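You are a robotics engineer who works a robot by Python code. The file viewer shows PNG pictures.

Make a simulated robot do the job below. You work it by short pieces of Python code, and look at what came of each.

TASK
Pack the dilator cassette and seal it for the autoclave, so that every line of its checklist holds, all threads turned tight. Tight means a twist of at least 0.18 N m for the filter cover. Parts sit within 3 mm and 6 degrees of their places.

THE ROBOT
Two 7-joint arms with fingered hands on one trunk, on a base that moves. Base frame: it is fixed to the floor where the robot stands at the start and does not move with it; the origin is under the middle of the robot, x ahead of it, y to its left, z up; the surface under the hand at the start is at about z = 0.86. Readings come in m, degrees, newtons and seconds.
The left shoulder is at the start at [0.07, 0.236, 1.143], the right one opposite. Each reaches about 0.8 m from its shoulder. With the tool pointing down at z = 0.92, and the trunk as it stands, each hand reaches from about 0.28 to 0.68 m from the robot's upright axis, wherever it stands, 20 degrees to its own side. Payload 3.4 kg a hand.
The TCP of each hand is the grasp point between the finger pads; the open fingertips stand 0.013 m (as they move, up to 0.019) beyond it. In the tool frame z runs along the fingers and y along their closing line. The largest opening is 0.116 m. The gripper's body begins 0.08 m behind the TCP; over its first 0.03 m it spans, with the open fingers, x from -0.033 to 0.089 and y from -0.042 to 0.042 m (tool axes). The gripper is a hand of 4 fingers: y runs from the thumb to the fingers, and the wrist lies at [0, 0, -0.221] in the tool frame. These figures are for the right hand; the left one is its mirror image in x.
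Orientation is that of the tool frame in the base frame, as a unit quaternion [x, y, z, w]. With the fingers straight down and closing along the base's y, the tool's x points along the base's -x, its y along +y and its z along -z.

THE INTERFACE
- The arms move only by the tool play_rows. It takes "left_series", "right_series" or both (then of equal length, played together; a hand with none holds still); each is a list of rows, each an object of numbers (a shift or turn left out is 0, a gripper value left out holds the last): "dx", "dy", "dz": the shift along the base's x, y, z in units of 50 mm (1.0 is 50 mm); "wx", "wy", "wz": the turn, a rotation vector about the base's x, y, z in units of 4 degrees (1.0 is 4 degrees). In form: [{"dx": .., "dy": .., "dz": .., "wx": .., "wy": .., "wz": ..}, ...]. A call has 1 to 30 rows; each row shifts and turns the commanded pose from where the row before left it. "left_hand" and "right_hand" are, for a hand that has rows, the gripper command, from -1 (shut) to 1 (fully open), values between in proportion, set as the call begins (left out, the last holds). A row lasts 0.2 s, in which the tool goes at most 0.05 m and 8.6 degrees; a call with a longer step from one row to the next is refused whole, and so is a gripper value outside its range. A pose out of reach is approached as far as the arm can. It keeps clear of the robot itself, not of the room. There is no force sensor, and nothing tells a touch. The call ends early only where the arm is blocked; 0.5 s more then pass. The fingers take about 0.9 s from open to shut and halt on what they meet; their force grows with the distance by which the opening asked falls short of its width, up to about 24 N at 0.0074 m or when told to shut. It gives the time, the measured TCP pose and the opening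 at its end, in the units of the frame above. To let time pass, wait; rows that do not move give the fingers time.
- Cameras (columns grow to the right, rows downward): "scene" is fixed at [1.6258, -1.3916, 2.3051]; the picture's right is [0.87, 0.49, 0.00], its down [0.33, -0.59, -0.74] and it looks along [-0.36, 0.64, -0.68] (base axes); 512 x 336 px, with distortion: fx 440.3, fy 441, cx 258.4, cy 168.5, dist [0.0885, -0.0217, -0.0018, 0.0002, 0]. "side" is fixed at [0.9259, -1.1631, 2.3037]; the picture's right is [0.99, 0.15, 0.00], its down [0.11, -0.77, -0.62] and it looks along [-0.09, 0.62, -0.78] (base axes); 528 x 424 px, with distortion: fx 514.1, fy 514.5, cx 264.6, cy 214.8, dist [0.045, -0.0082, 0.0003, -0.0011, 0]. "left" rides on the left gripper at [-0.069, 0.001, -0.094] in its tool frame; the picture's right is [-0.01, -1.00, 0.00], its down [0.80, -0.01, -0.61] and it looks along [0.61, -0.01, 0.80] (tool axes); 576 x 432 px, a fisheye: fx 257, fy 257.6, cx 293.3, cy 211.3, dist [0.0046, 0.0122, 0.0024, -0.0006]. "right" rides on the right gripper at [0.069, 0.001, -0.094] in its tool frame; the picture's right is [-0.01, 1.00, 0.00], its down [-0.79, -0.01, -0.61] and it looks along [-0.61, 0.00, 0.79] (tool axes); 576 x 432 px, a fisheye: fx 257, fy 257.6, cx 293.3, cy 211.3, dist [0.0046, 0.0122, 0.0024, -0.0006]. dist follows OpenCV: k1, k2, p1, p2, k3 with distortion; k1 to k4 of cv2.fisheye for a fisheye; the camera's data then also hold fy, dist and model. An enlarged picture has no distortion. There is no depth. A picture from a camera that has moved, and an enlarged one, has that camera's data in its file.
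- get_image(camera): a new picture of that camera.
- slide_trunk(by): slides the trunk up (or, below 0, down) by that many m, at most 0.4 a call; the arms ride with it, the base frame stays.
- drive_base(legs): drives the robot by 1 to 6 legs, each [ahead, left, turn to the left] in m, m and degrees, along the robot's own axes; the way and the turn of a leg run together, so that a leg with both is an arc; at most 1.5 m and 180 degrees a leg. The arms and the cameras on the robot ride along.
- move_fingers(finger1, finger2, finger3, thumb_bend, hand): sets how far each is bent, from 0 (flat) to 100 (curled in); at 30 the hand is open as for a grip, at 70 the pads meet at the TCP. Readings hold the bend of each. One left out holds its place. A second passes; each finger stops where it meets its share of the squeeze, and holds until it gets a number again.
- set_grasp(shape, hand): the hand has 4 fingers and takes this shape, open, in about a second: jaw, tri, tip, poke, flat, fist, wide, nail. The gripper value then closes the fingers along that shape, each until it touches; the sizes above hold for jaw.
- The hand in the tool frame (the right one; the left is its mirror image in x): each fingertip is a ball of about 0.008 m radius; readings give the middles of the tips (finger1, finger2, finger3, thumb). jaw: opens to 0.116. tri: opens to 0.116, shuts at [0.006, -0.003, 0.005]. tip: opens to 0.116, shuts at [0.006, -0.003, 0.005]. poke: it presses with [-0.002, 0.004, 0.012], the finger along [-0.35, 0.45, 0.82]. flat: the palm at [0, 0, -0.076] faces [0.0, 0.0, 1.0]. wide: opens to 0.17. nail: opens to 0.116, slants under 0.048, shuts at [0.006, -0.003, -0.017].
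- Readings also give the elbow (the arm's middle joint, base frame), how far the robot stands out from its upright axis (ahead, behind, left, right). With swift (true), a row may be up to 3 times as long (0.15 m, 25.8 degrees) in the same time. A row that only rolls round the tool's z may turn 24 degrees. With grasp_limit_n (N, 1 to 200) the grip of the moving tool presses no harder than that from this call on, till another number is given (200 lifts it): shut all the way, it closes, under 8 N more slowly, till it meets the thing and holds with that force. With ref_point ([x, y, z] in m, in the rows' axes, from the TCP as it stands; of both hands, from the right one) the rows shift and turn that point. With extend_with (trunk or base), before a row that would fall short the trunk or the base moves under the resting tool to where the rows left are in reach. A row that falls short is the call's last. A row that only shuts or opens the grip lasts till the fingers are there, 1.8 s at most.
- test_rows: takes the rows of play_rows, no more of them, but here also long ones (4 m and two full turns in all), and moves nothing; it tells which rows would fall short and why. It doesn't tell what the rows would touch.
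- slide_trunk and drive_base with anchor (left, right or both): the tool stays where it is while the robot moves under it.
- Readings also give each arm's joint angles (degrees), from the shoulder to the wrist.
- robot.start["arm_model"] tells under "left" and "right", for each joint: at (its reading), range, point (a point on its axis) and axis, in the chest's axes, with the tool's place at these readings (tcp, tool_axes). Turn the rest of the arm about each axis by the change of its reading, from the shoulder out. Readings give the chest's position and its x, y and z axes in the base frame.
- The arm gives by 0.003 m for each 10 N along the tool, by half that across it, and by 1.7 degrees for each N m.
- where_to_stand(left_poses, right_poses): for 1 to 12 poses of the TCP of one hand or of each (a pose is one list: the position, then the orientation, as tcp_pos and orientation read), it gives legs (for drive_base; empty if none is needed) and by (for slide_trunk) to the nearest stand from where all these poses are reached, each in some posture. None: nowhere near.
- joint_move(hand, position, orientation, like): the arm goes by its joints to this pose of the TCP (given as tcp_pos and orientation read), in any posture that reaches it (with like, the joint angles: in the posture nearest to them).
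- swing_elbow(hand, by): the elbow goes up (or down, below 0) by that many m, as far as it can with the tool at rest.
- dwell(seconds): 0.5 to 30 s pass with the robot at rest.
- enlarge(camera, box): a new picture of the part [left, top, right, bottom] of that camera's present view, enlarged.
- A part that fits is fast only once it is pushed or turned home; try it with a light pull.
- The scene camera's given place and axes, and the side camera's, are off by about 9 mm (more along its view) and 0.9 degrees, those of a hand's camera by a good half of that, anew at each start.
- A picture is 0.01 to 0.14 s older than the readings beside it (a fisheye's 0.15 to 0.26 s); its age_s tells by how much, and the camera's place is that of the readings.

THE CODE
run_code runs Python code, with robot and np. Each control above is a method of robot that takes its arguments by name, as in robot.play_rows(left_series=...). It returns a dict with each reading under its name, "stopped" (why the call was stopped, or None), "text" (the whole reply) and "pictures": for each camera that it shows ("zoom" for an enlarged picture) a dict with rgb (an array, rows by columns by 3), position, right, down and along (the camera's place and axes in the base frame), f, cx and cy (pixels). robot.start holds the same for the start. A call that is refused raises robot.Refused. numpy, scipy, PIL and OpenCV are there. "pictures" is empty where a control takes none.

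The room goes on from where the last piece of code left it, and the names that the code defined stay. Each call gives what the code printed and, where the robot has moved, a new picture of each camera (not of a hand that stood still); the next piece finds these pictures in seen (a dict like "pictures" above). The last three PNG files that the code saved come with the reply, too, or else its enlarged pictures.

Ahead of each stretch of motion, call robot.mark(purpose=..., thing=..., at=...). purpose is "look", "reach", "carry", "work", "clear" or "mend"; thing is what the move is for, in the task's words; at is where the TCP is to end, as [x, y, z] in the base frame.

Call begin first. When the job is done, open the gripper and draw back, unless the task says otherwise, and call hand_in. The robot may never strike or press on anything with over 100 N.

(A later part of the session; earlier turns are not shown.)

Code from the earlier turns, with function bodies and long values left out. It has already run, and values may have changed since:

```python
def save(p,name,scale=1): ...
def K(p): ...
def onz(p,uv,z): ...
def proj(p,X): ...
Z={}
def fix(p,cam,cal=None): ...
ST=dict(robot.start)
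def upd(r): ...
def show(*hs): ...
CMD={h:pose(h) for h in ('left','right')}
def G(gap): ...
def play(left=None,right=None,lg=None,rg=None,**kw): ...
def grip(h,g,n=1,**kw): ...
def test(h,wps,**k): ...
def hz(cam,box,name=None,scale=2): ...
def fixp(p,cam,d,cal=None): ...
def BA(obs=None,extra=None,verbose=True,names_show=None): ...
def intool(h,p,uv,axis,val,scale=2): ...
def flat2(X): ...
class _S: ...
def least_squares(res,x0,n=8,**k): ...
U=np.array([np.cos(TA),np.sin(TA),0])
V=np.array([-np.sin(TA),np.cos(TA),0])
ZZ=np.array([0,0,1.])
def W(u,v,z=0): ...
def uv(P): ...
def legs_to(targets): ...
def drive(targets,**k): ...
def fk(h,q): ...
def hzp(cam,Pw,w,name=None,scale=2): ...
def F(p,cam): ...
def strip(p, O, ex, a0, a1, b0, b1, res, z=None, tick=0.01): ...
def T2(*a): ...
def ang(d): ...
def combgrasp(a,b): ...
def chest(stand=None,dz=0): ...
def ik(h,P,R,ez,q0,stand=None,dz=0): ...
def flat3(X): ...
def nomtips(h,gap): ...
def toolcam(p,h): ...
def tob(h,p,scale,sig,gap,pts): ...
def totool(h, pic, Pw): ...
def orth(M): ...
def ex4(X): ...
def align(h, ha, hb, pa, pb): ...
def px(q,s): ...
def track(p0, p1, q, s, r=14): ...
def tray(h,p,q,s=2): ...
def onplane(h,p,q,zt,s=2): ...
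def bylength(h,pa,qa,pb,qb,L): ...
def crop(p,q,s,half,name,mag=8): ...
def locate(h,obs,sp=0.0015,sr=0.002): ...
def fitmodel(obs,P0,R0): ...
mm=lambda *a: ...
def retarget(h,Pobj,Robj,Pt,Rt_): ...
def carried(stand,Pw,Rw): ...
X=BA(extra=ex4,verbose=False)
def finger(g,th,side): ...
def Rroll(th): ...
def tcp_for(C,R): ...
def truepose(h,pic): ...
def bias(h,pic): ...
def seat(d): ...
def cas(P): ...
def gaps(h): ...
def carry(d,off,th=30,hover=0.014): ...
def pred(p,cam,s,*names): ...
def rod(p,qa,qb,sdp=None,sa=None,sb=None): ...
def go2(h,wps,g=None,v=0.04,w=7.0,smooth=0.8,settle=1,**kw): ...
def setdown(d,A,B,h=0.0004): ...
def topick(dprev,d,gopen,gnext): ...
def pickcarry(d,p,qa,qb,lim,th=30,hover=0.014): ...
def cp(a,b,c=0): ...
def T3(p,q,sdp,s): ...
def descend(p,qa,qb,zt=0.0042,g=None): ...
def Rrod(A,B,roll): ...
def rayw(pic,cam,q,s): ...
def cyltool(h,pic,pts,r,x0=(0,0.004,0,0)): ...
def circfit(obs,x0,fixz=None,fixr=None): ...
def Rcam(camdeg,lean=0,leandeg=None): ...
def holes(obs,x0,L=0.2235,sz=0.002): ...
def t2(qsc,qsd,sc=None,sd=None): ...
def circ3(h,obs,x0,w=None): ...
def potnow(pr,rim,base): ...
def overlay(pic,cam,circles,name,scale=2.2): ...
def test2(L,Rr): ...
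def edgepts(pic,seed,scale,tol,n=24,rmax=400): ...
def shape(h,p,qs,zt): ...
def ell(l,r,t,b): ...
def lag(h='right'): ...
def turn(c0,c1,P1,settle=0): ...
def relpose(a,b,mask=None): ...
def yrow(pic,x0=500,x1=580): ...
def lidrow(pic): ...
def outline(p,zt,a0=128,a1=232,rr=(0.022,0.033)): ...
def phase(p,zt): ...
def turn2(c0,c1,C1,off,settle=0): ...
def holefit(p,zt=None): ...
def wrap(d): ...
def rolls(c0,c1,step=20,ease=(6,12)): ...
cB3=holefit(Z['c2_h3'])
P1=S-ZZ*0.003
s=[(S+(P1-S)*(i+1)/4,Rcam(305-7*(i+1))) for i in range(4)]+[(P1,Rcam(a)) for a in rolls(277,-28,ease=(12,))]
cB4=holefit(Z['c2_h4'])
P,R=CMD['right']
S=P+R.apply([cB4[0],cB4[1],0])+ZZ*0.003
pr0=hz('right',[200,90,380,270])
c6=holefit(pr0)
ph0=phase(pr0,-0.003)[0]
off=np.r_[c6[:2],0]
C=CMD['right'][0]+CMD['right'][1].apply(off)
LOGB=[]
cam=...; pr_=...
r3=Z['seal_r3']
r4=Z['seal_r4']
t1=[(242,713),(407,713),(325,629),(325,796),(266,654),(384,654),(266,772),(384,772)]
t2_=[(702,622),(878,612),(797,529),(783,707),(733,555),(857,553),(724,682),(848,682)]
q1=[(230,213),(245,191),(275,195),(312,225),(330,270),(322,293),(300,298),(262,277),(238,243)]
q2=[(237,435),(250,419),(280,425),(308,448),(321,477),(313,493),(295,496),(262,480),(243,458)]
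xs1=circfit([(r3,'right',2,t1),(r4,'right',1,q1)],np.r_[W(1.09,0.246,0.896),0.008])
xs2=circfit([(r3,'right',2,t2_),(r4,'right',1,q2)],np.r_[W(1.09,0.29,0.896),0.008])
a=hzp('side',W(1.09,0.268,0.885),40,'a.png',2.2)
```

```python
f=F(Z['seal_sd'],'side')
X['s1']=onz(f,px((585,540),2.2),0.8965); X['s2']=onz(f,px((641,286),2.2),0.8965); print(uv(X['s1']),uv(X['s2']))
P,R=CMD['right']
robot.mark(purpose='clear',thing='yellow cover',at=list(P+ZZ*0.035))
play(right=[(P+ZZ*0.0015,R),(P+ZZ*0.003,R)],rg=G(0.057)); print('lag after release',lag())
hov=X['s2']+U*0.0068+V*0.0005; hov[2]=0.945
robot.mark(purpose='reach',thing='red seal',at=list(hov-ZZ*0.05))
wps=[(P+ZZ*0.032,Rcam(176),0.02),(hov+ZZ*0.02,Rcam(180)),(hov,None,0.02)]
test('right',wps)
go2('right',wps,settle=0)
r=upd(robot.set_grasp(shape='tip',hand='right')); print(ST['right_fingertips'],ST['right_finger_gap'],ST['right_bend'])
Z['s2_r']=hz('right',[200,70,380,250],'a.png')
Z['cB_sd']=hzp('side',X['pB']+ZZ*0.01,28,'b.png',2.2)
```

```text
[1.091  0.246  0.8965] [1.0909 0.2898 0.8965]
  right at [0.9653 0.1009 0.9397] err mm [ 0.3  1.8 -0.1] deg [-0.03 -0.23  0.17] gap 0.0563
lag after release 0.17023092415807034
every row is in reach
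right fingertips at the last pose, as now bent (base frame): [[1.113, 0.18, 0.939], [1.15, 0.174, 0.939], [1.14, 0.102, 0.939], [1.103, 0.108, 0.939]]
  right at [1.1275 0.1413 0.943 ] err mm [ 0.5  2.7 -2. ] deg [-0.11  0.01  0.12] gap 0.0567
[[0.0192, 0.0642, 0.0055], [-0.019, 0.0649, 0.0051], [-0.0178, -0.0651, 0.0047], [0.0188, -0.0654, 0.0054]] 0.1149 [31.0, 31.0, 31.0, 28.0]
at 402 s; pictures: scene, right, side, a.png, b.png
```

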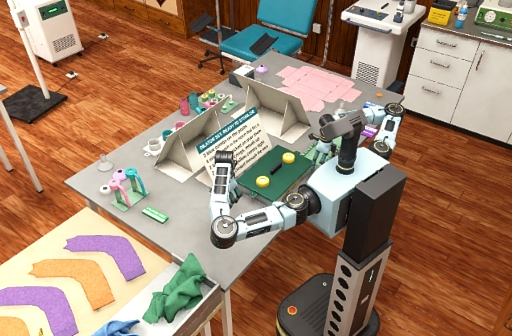

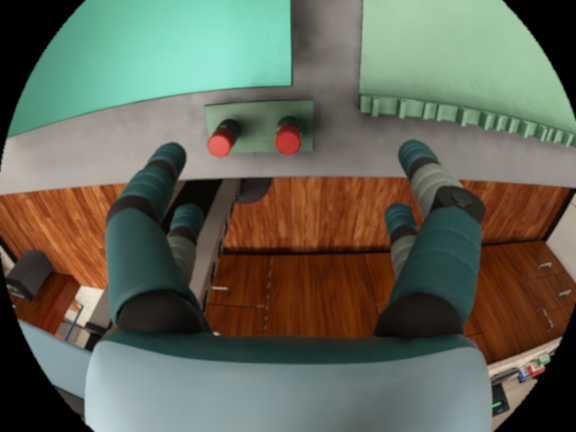

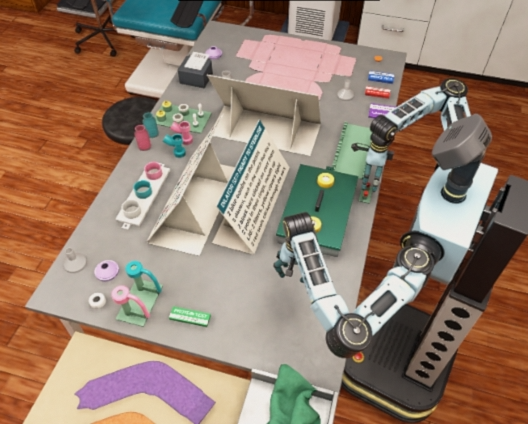

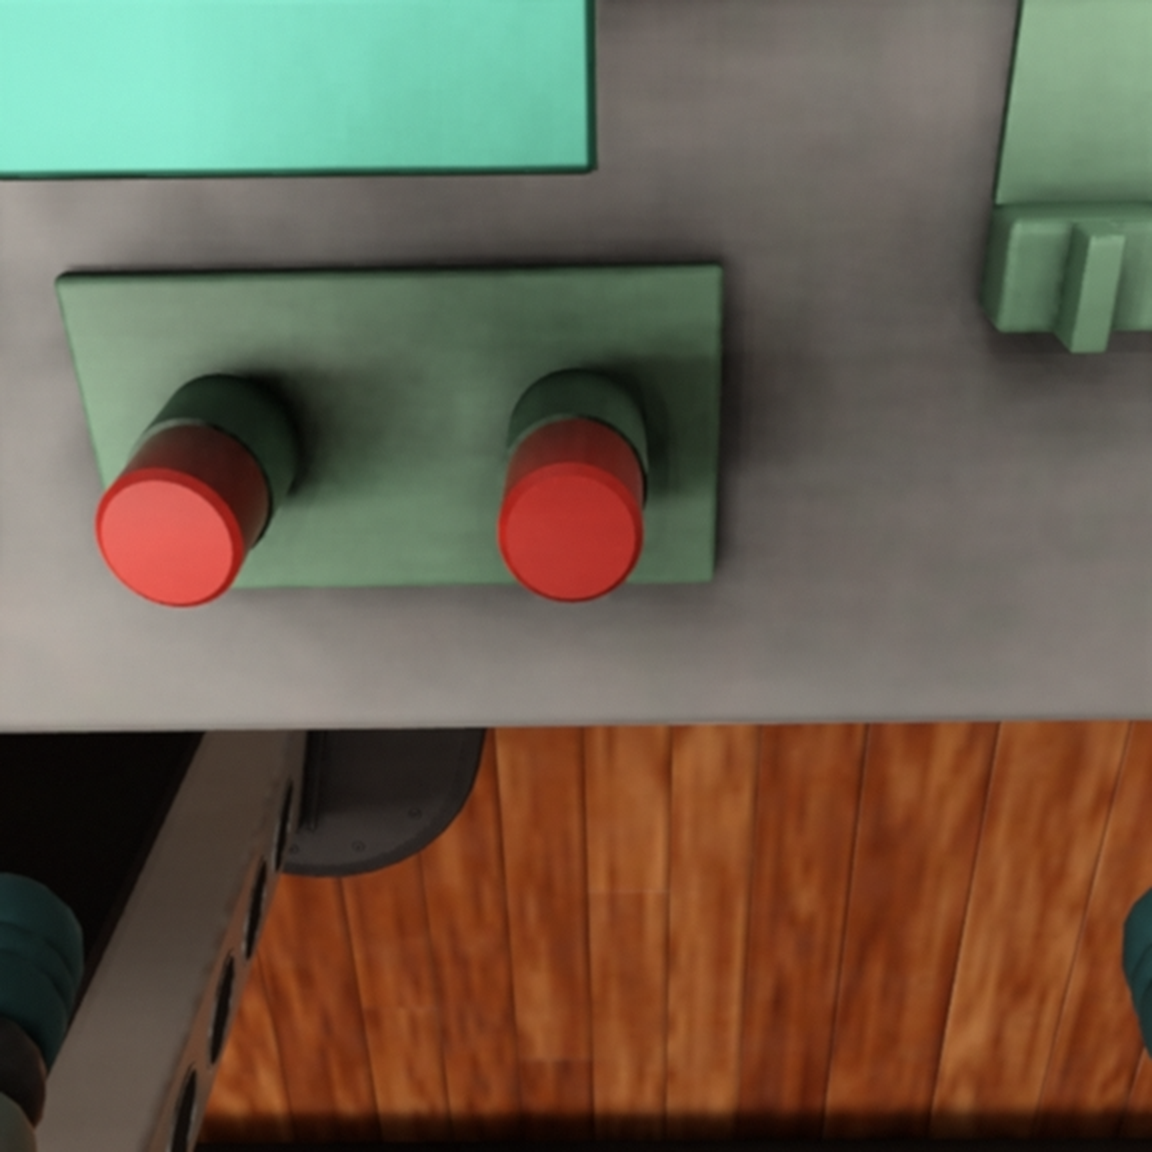

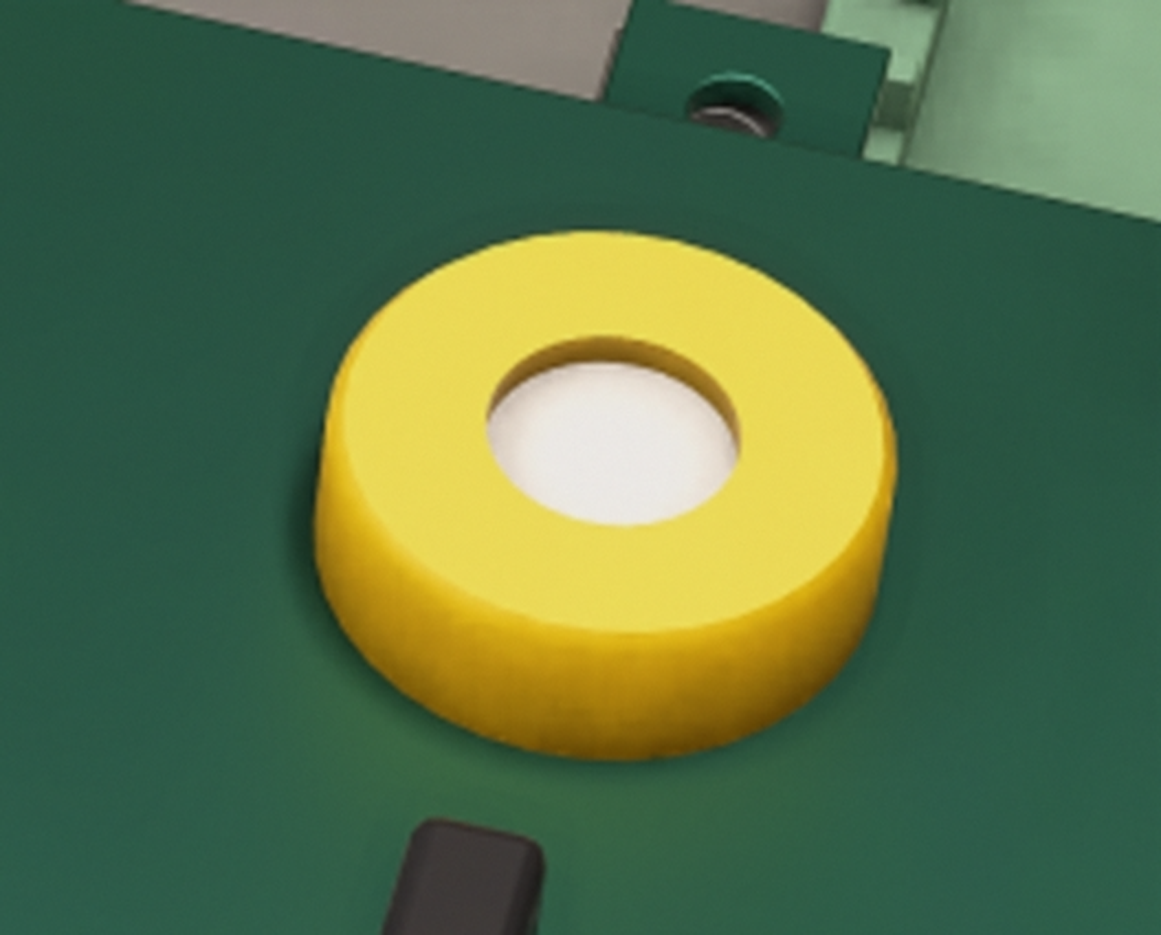

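```python
P,R=CMD['right']
go2('right',[(P-ZZ*0.02,None,0.008)],g=G(0.028),settle=3)
print(np.array(ST['right_fingertips'])*1000,ST['right_finger_gap'],ST['right_bend'])
Z['s2_r2']=hz('right',[200,70,380,250],'a.png')
Z['s2_sd']=hzp('side',W(1.09,0.285,0.92),70,'b.png',2.2)
```

```text
right at [1.1259 0.1392 0.9235] err mm [-1.1  0.6 -1.5] deg [-0.11  0.01 -0.11] gap 0.0271
[[ 19.3  20.8   6. ]
 [-19.   20.1   4.5]
 [-19.4 -20.6   5.3]
 [ 18.9 -22.5   4.8]] 0.0271 [61.0, 61.0, 61.0, 61.0]
at 404 s; pictures: scene, right, side, a.png, b.png
```

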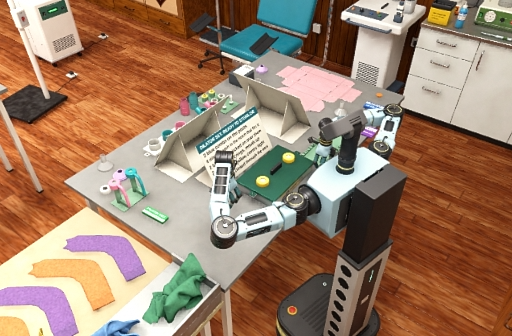

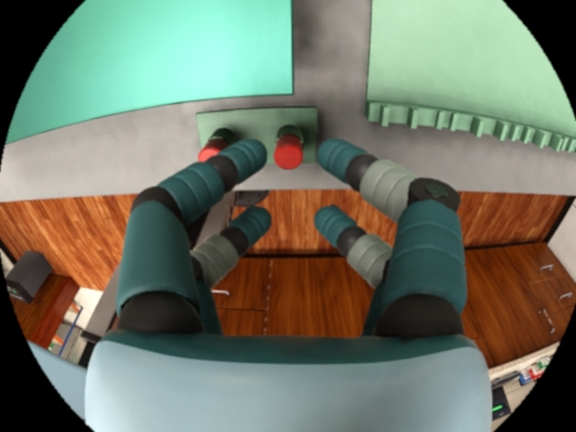

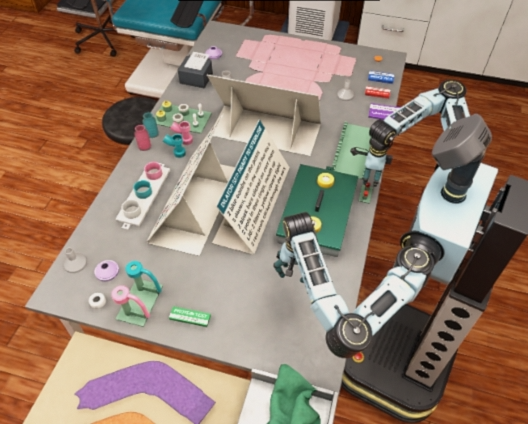

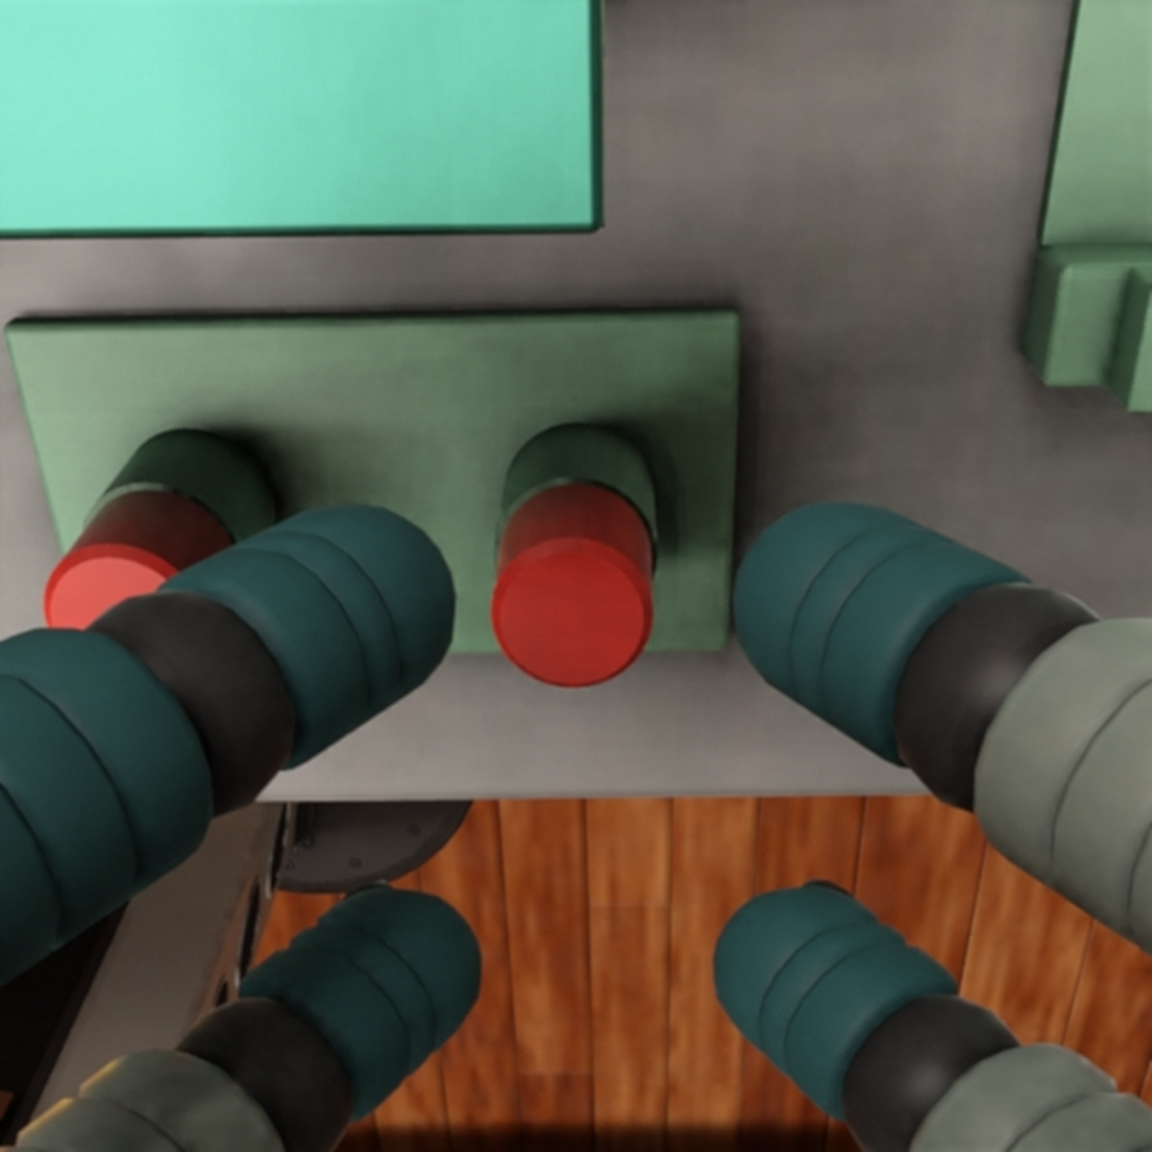

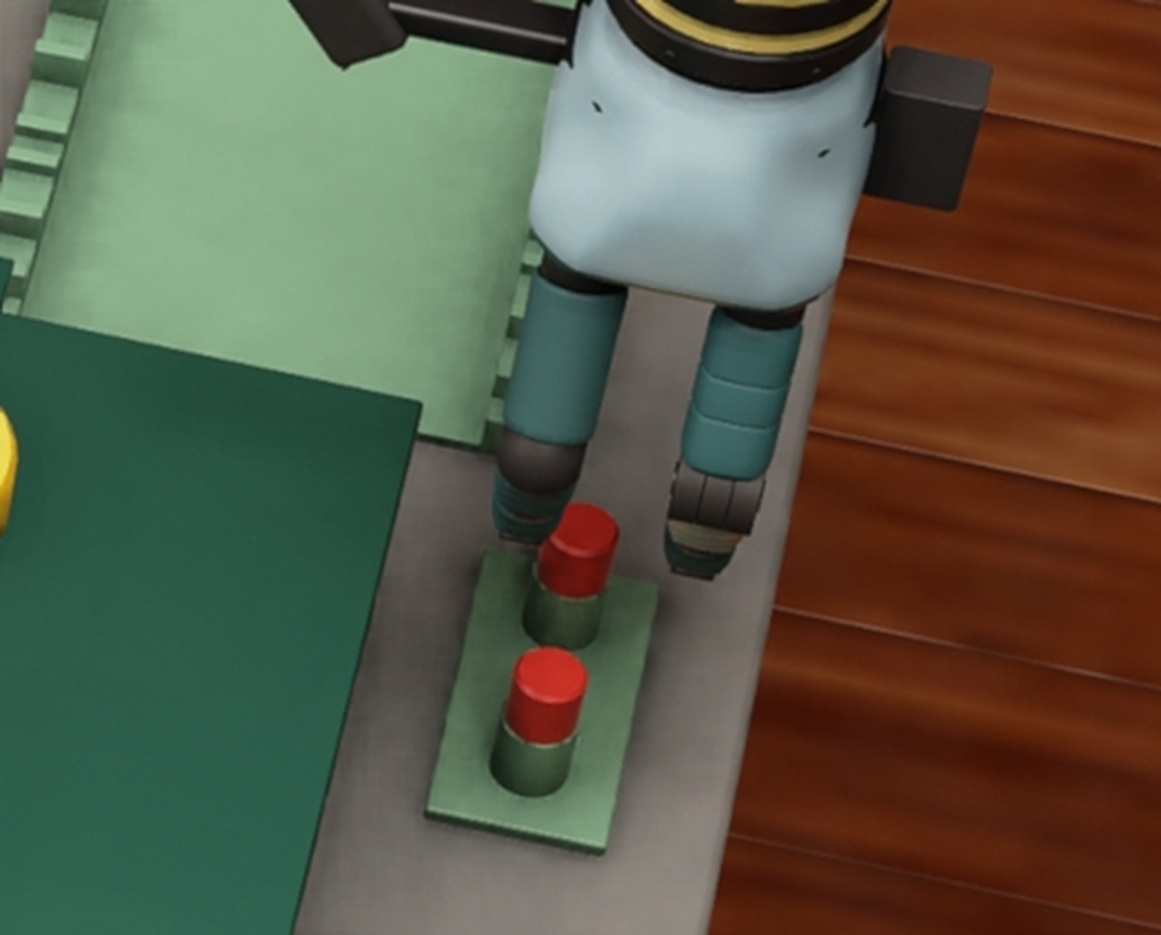

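```python
p=Z['s2_r2']
top=[(492,612),(653,610),(572,537),(573,687),(515,560),(630,558),(515,665),(631,664)]
ft=[(506,540),(525,503),(575,485),(625,503),(645,540)]
for r in (0.0079,0.008,0.0081): cs,_=circ3('right',[(p,top,r,0,1)],[0.006,0,0.028,0,0],w=300)
P,R=truepose('right',p); bias('right',p); print('by the side camera',(R.inv().apply(X['s2']-P)*1000).round(1))
topa=[(499,530),(643,530),(572,462),(571,601),(520,481),(622,481),(520,580),(622,580)]
circfit([(p,'right',2,top),(Z['s2_r'],'right',2,topa),(Z['seal_sd'],'side',2.2,[(578,282),(704,291),(636,239),(645,333)])],np.r_[X['s2'],0.008])
circ3('right',[(Z['s2_r'],topa,0.008,0,1)],[0.006,0,0.048,0,0],w=300)
```

```text
centre in tool [ 6.3 -2.5 27.8] tilt [-0. -0.] rms 0.06
centre in tool [ 5.5 -2.5 29.5] tilt [-0. -0.] rms 0.06
centre in tool [ 4.7 -2.6 31.1] tilt [-0. -0.] rms 0.07
true-cmd (u,v,z) mm [-1.1  2.1 -0.5] rot [-0.16 -0.03 -0.13]
by the side camera [ 5.8 -2.5 28. ]
centre [1.0905 0.2897 0.8964] dia 15.8 rms 0.17
centre in tool [ 5.4 -3.1 50.3] tilt [-0. -0.] rms 0.05
at 404 s; pictures: none, as the robot has not moved
```

```python
P,R=CMD['right']
gp=P+R.apply([6.0-19.0,-2.2,27.6])/1000; print(uv(gp))
robot.mark(purpose='reach',thing='red seal',at=list(gp))
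go2('right',[(gp+ZZ*0.019,None,0.01),(gp,None,0.006)],g=G(0.0235),smooth=0.5,settle=2)
print(np.array(ST['right_fingertips'])*1000,ST['right_finger_gap'])
Z['s2_r3']=hz('right',[230,90,350,210],'a.png')
Z['s2_sd']=hzp('side',W(1.09,0.285,0.9),40,'b.png',2.2)
```

```text
[1.1107 0.2881 0.8974]
  right at [1.1394 0.1376 0.8971] err mm [-0.2  2.9 -0.3] deg [-0. -0.  0.] gap 0.0229
[[ 18.6  20.    4.9]
 [-19.6  20.3   4.6]
 [-19.1 -20.7   5.3]
 [ 19.2 -20.    4.6]] 0.0229
at 406 s; pictures: scene, right, side, a.png, b.png
```

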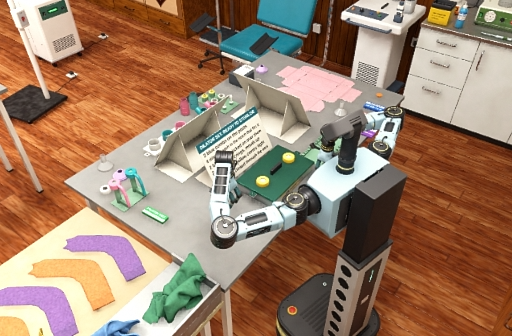

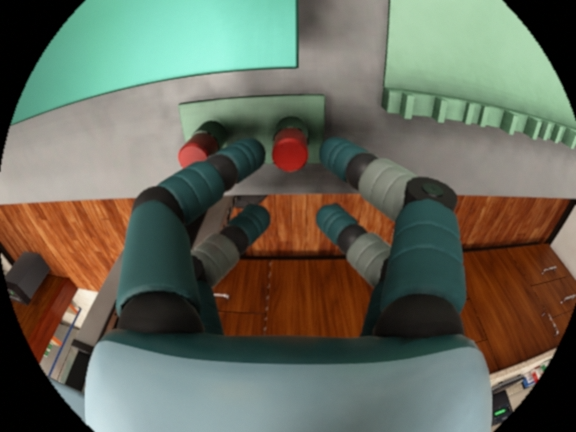

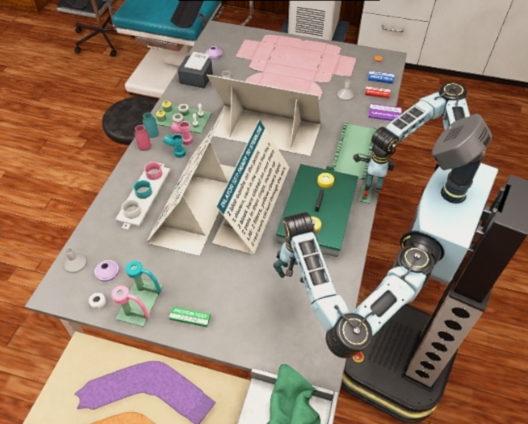

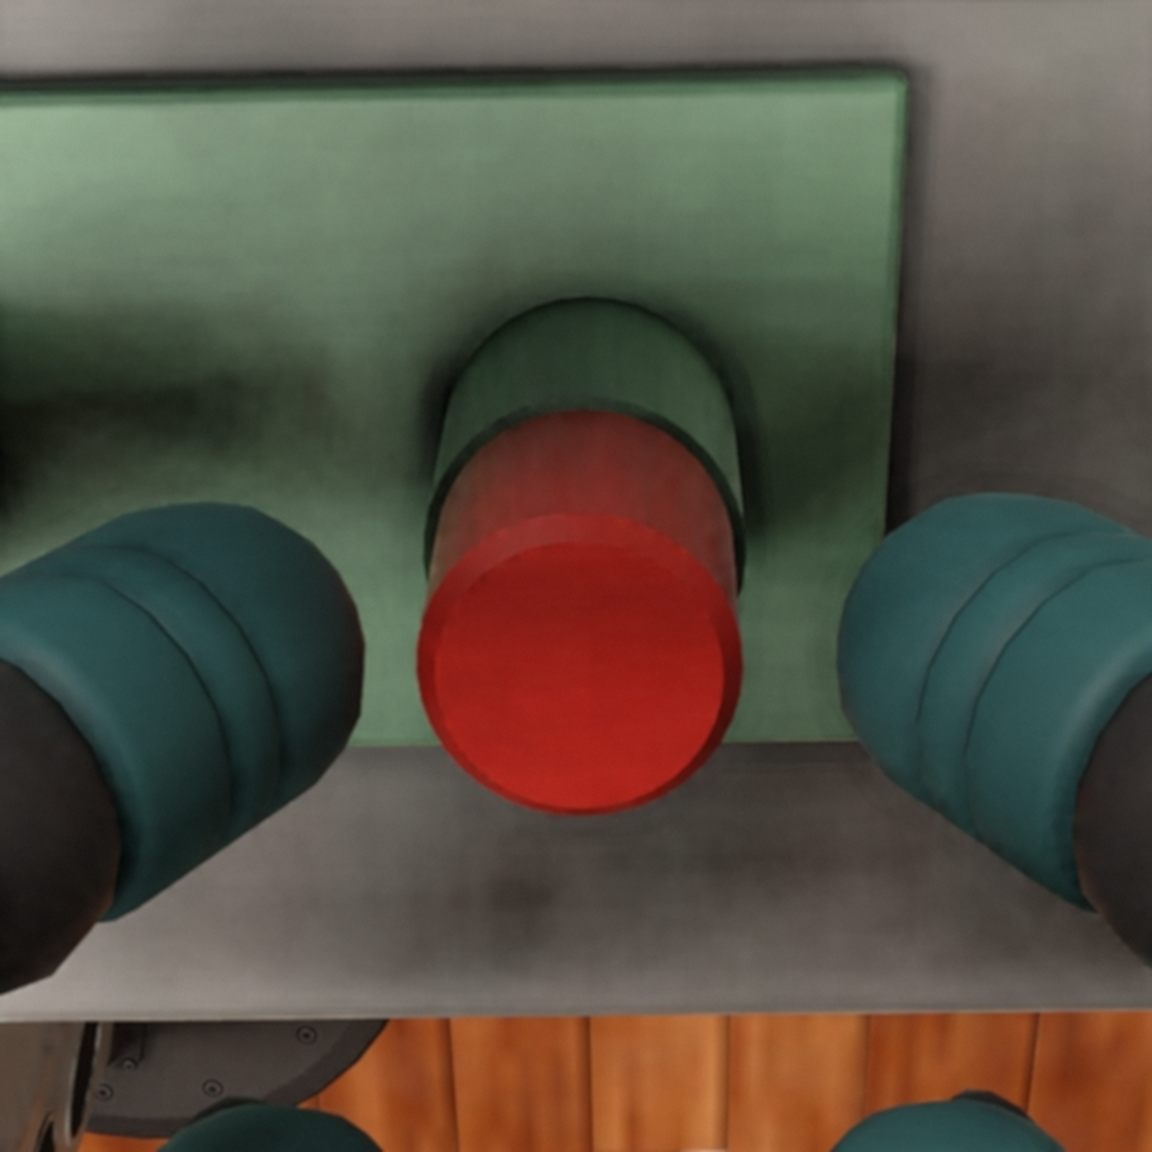

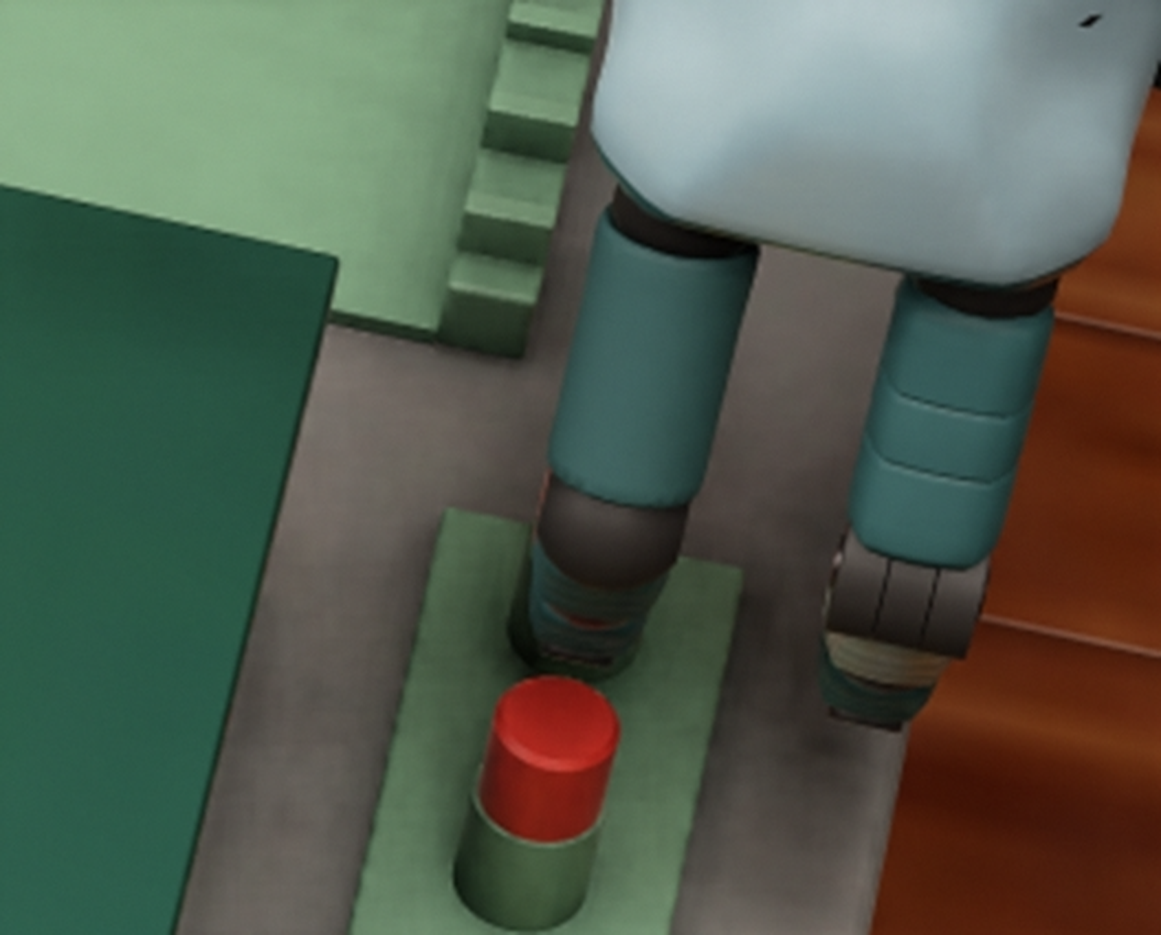

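```python
p=Z['s2_r3']
top=[(417,662),(743,660),(580,511),(580,816),(462,556),(698,554),(462,768),(698,768)]
for r in (0.0079,0.008): cs,_=circ3('right',[(p,top,r,0,1)],[0.019,0,0.0,0,0],w=300)
bias('right',p)
for q in ((364,655),(838,655)): print((onplane('right',p,q,0.0048)*1000).round(1))
for q in ((215,503),(995,493)): 
    o,d=tray('right',p,q); print('ray passes x=19 ball at',[(round(1000*np.linalg.norm(np.cross(np.array([x,np.sign(q[0]-600)*0.02,0.0048])-o,d)),1)) for x in (0.018,0.019,0.02)])
```

```text
centre in tool [19.9 -0.9  0.5] tilt [-0. -0.] rms 0.05
centre in tool [19.3 -0.9  1.8] tilt [-0. -0.] rms 0.06
true-cmd (u,v,z) mm [0.2 2.5 0.7] rot [-0.1  -0.01 -0.11]
[ 18.8 -11.8   4.8]
[18.6 11.9  4.8]
ray passes x=19 ball at [np.float64(8.2), np.float64(7.3), np.float64(6.4)]
ray passes x=19 ball at [np.float64(8.2), np.float64(7.3), np.float64(6.4)]
at 406 s; pictures: none, as the robot has not moved
```

```python
P,R=CMD['right']
gp=P+R.apply([1.0,-0.9,0.3])/1000
play(right=[(gp,R)])
grip('right',-1,n=2,grasp_limit_n=6)
print(np.array(ST['right_fingertips'])*1000,ST['right_finger_gap'],ST['right_bend'])
Z['s2_r4']=hz('right',[230,90,350,210],'a.png')
```

```text
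right at [1.139  0.1357 0.8962] err mm [ 0.6  1.8 -0.9] deg [-0. -0.  0.] gap 0.0229
  right at [1.139  0.1357 0.8962] err mm [ 0.6  1.8 -0.9] deg [ 0.11 -0.12 -0.11] gap 0.0075
[[ 18.7  13.    4.9]
 [-20.    6.3   4.1]
 [-18.9  -6.1   3.7]
 [ 17.9 -14.    5.2]] 0.0075 [66.0, 71.0, 71.0, 66.0]
at 408 s; pictures: scene, right, side, a.png
```

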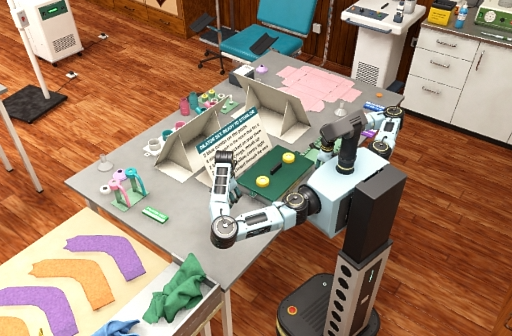

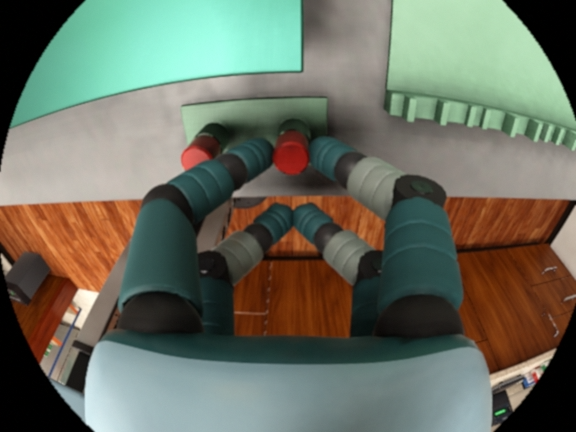

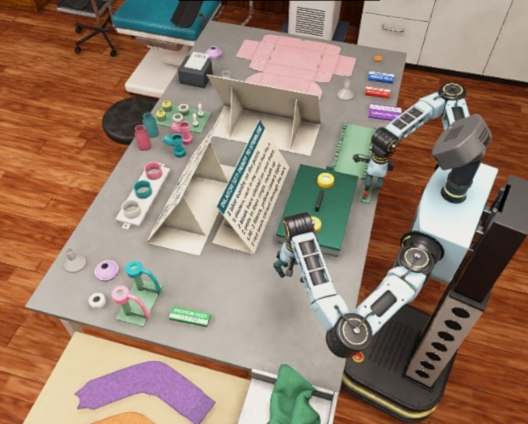

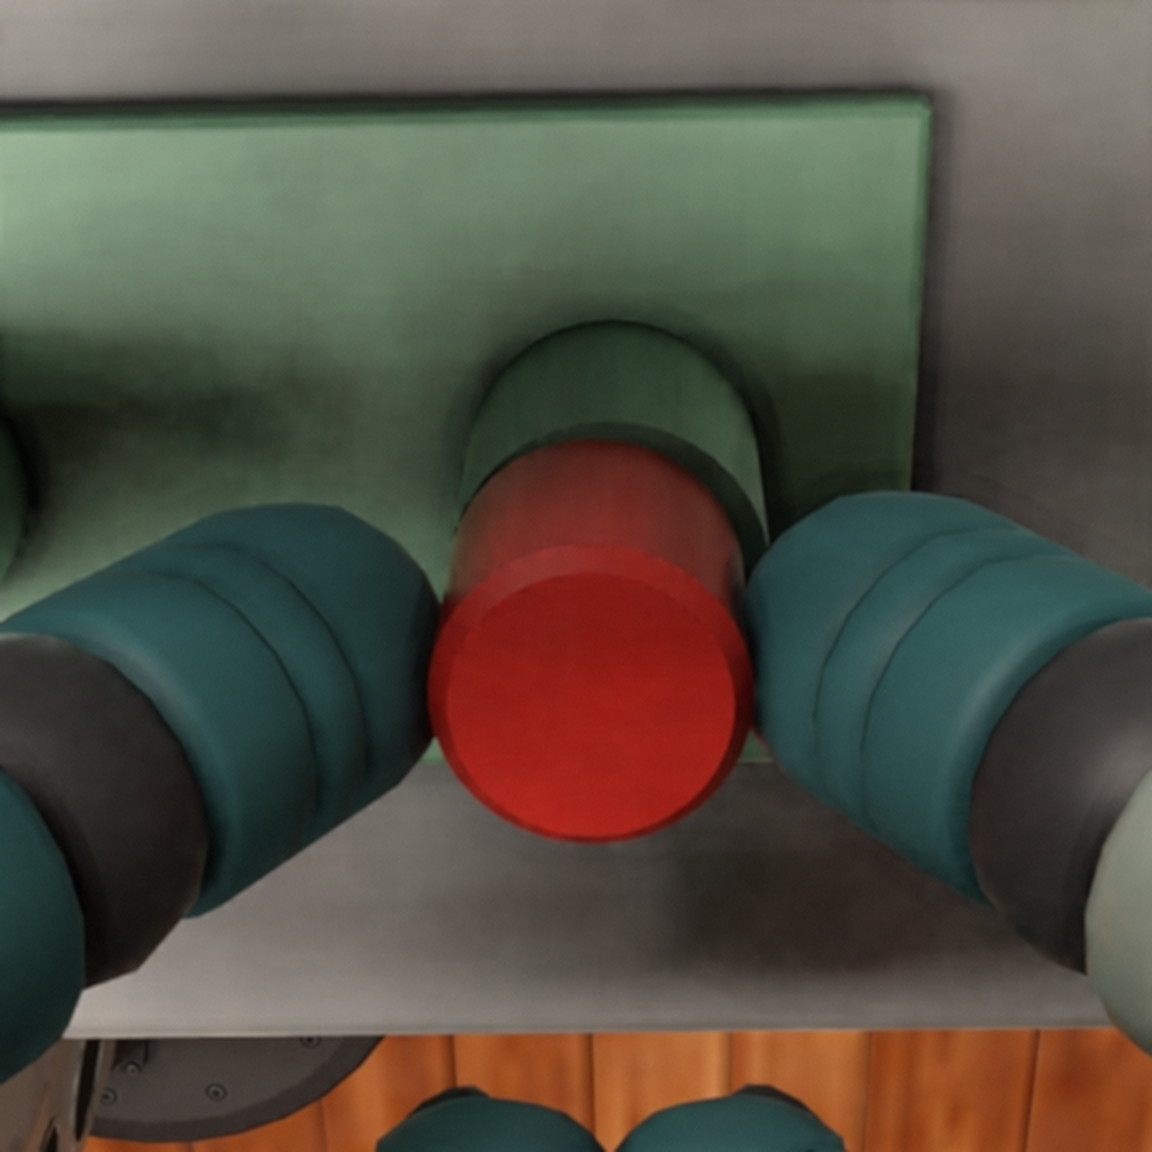

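```python
robot.mark(purpose='carry',thing='red seal',at=list(W(0.9405,0.325,0.927)))
go2('right',[(gp+ZZ*0.02,None,0.007),(gp+ZZ*0.06,None,0.02)],smooth=0.6,settle=1)
print(np.array(ST['right_fingertips'])*1000,ST['right_finger_gap'],ST['right_bend'])
Z['s2_r5']=hz('right',[230,90,350,210],'a.png')
Z['s2_sd5']=hzp('side',W(1.09,0.29,0.935),40,'b.png',2.2)
Z['s2_sc5']=hzp('scene',W(1.09,0.29,0.935),34,'c.png',2.2)
```

```text
right at [1.1384 0.1345 0.9547] err mm [-0.   0.6 -2.4] deg [-0.01 -0.11 -0.11] gap 0.0078
[[ 18.7  13.    4.9]
 [-20.    6.3   4.1]
 [-18.9  -6.1   3.7]
 [ 19.7 -14.7   5. ]] 0.0078 [66.0, 71.0, 71.0, 66.0]
at 410 s; pictures: scene, right, side, a.png, b.png, c.png
```

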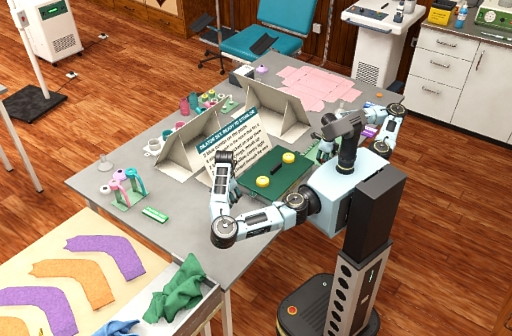

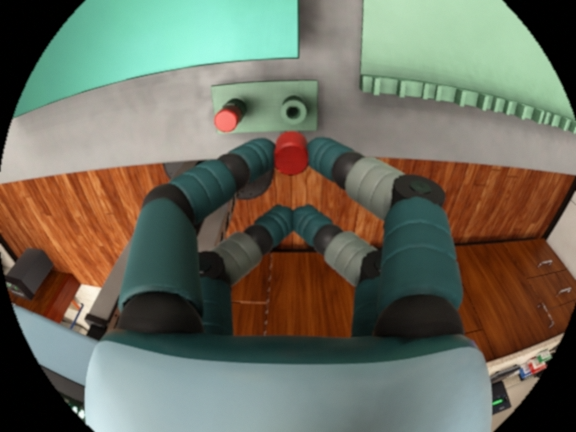

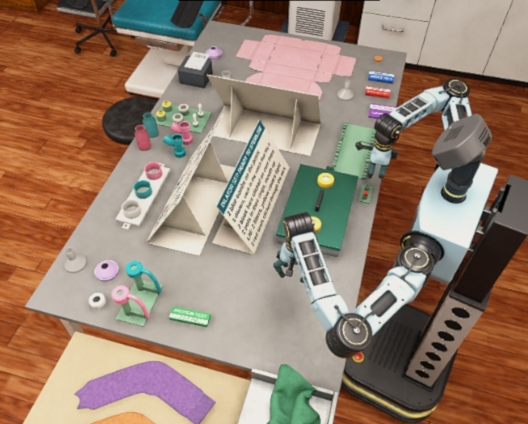

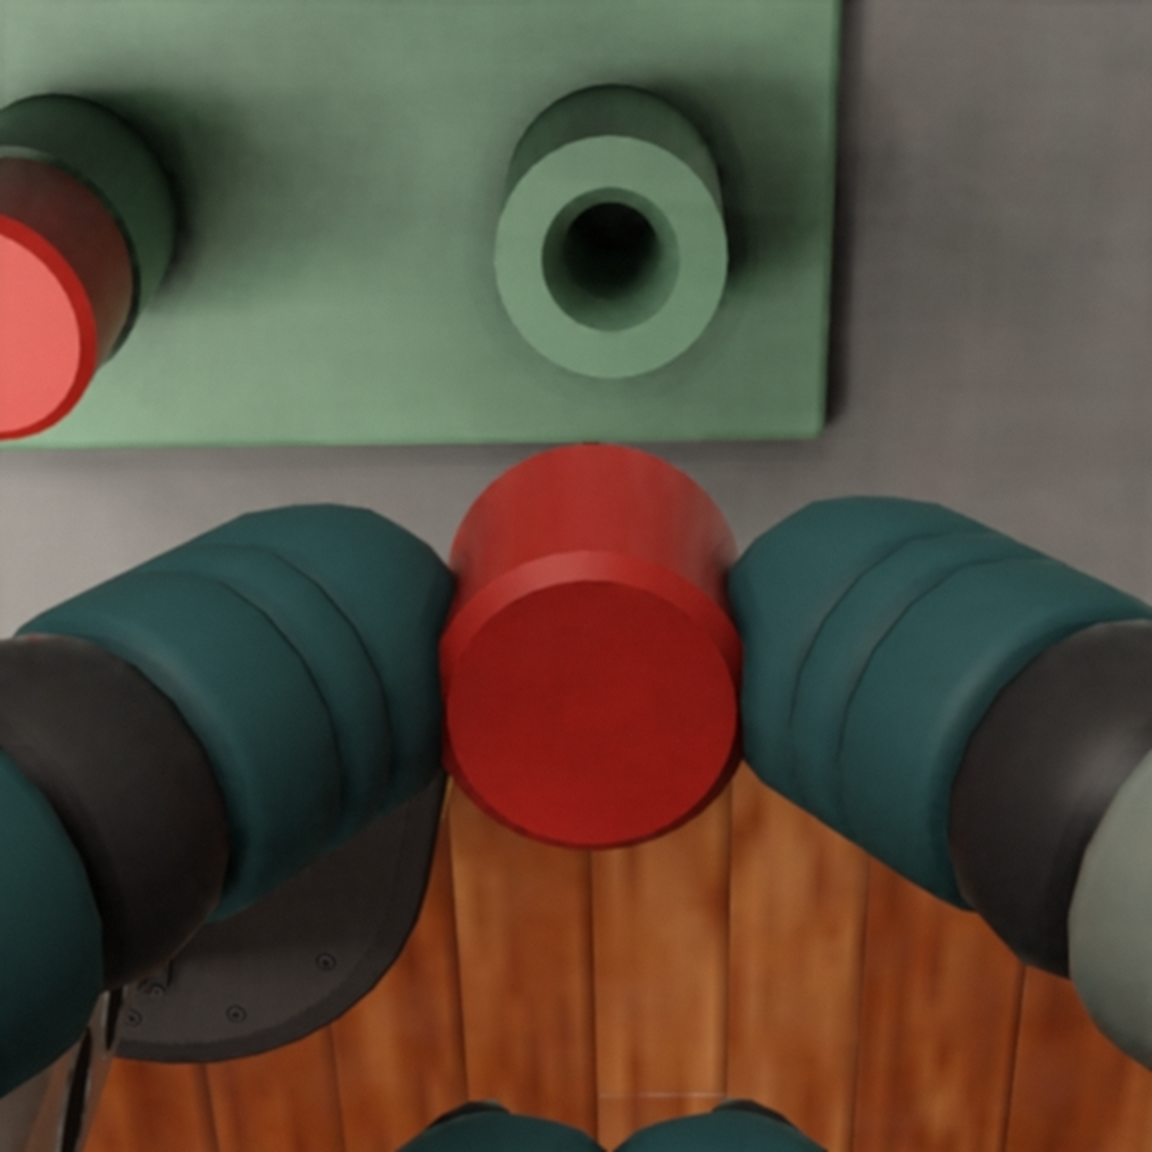

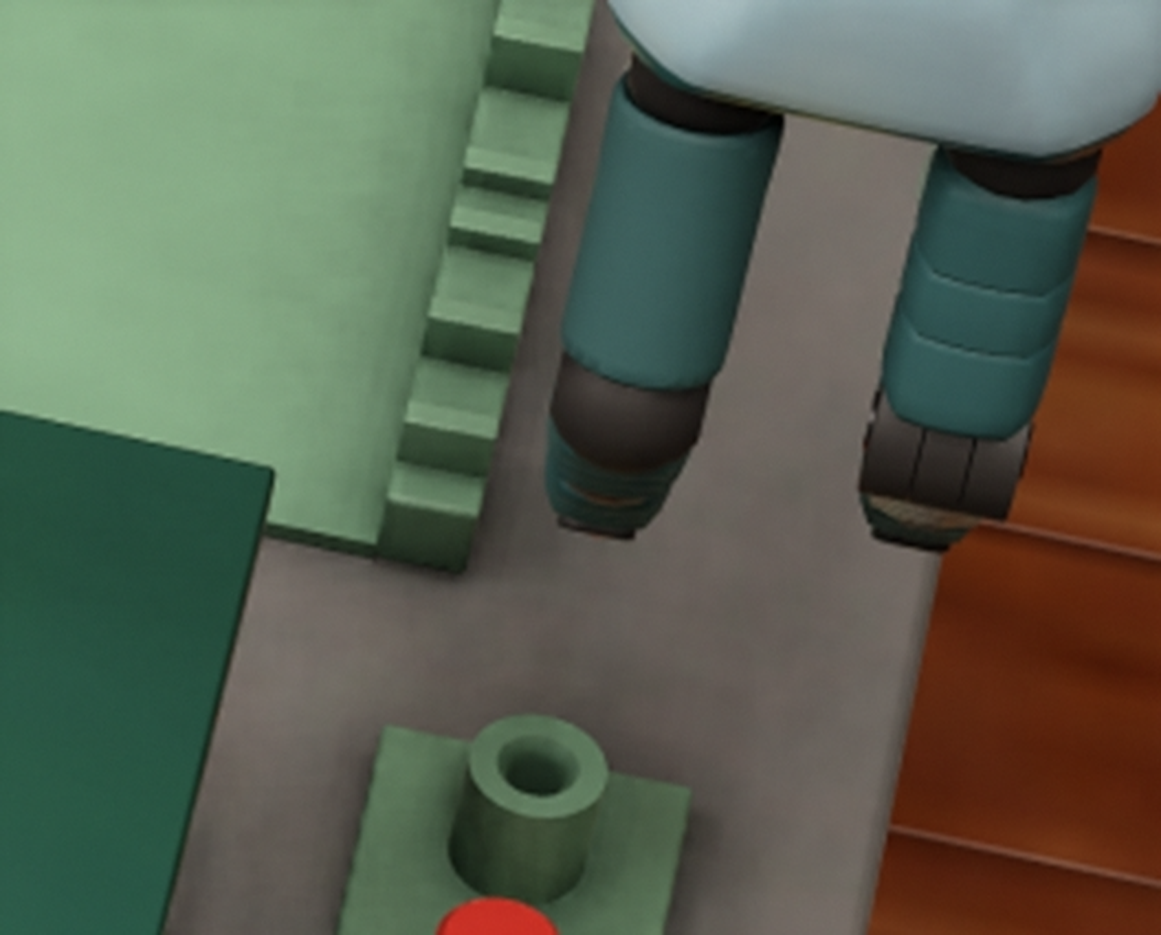

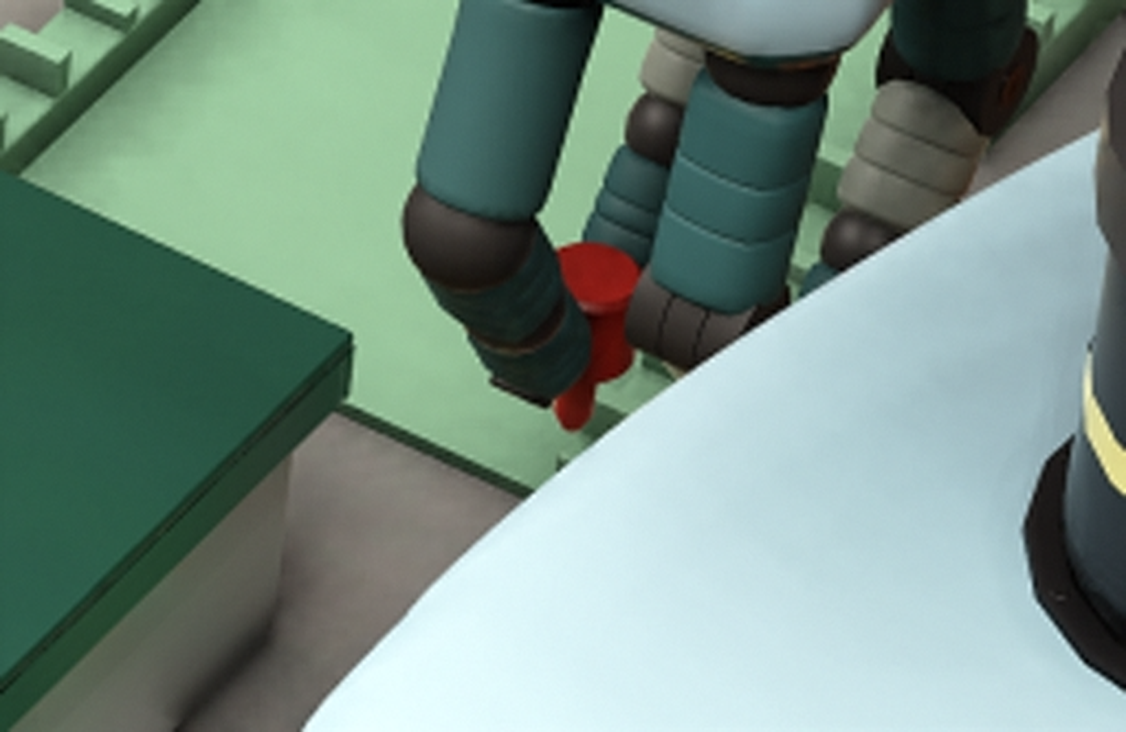

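```python
p=Z['s2_r5']
face=[(446,713),(737,713),(592,581),(592,845),(488,620),(696,620),(488,806),(696,806)]
top=[(441,660),(470,602),(530,562),(592,550),(655,562),(715,603),(742,655),(480,808),(704,808),(592,850)]
ft=[(458,530),(490,482),(540,453),(592,445),(645,453),(697,485),(728,530)]
cs,ns=circ3('right',[(p,top,0.0079,0.001,1),(p,face,0.007,0,1),(p,ft,0.0079,0.014,1)],[0.019,0,0.0,0,0],w=1)
cs0,_=circ3('right',[(p,top,0.0079,0.001,1),(p,face,0.007,0,1),(p,ft,0.0079,0.014,1)],[0.019,0,0.0,0,0],w=300)
P,R=truepose('right',p); bias('right',p)
sc=F(Z['s2_sc5'],'scene')
topw=P+R.apply(cs); print('top proj',(proj(sc,topw)[0]+.5)*2.2)
for L in (0.026,0.028,0.030,0.032): print(L,(proj(sc,P+R.apply(cs+ns*L))[0]+.5)*2.2, (proj(fix(toolcam(p,'right'),'right'),cs+ns*L+[0.0015,0,0])[0]+.5)*2)
e=hzp('side',X['earB']+ZZ*0.005,28,'a.png',2.2); Z['eB_sd']=e
e=hzp('scene',X['earB']+ZZ*0.005,24,'b.png',2.2); Z['eB_sc']=e
```

```text
centre in tool [18.3 -0.3 -1.3] tilt [ 1.7 -0.4] rms 0.09
centre in tool [18.5 -0.4 -1.6] tilt [ 0. -0.] rms 0.15
true-cmd (u,v,z) mm [-1.   2.9 -1.5] rot [-0.11 -0.08 -0.02]
top proj [587.155  273.2598]
0.026 [565.1961 403.8921] [593.3833 475.7884]
0.028 [563.5221 413.8509] [593.4694 462.165 ]
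0.03 [561.8502 423.797 ] [593.5534 448.8677]
0.032 [560.1804 433.7304] [593.6354 435.8848]
at 410 s; pictures: a.png, b.png
```

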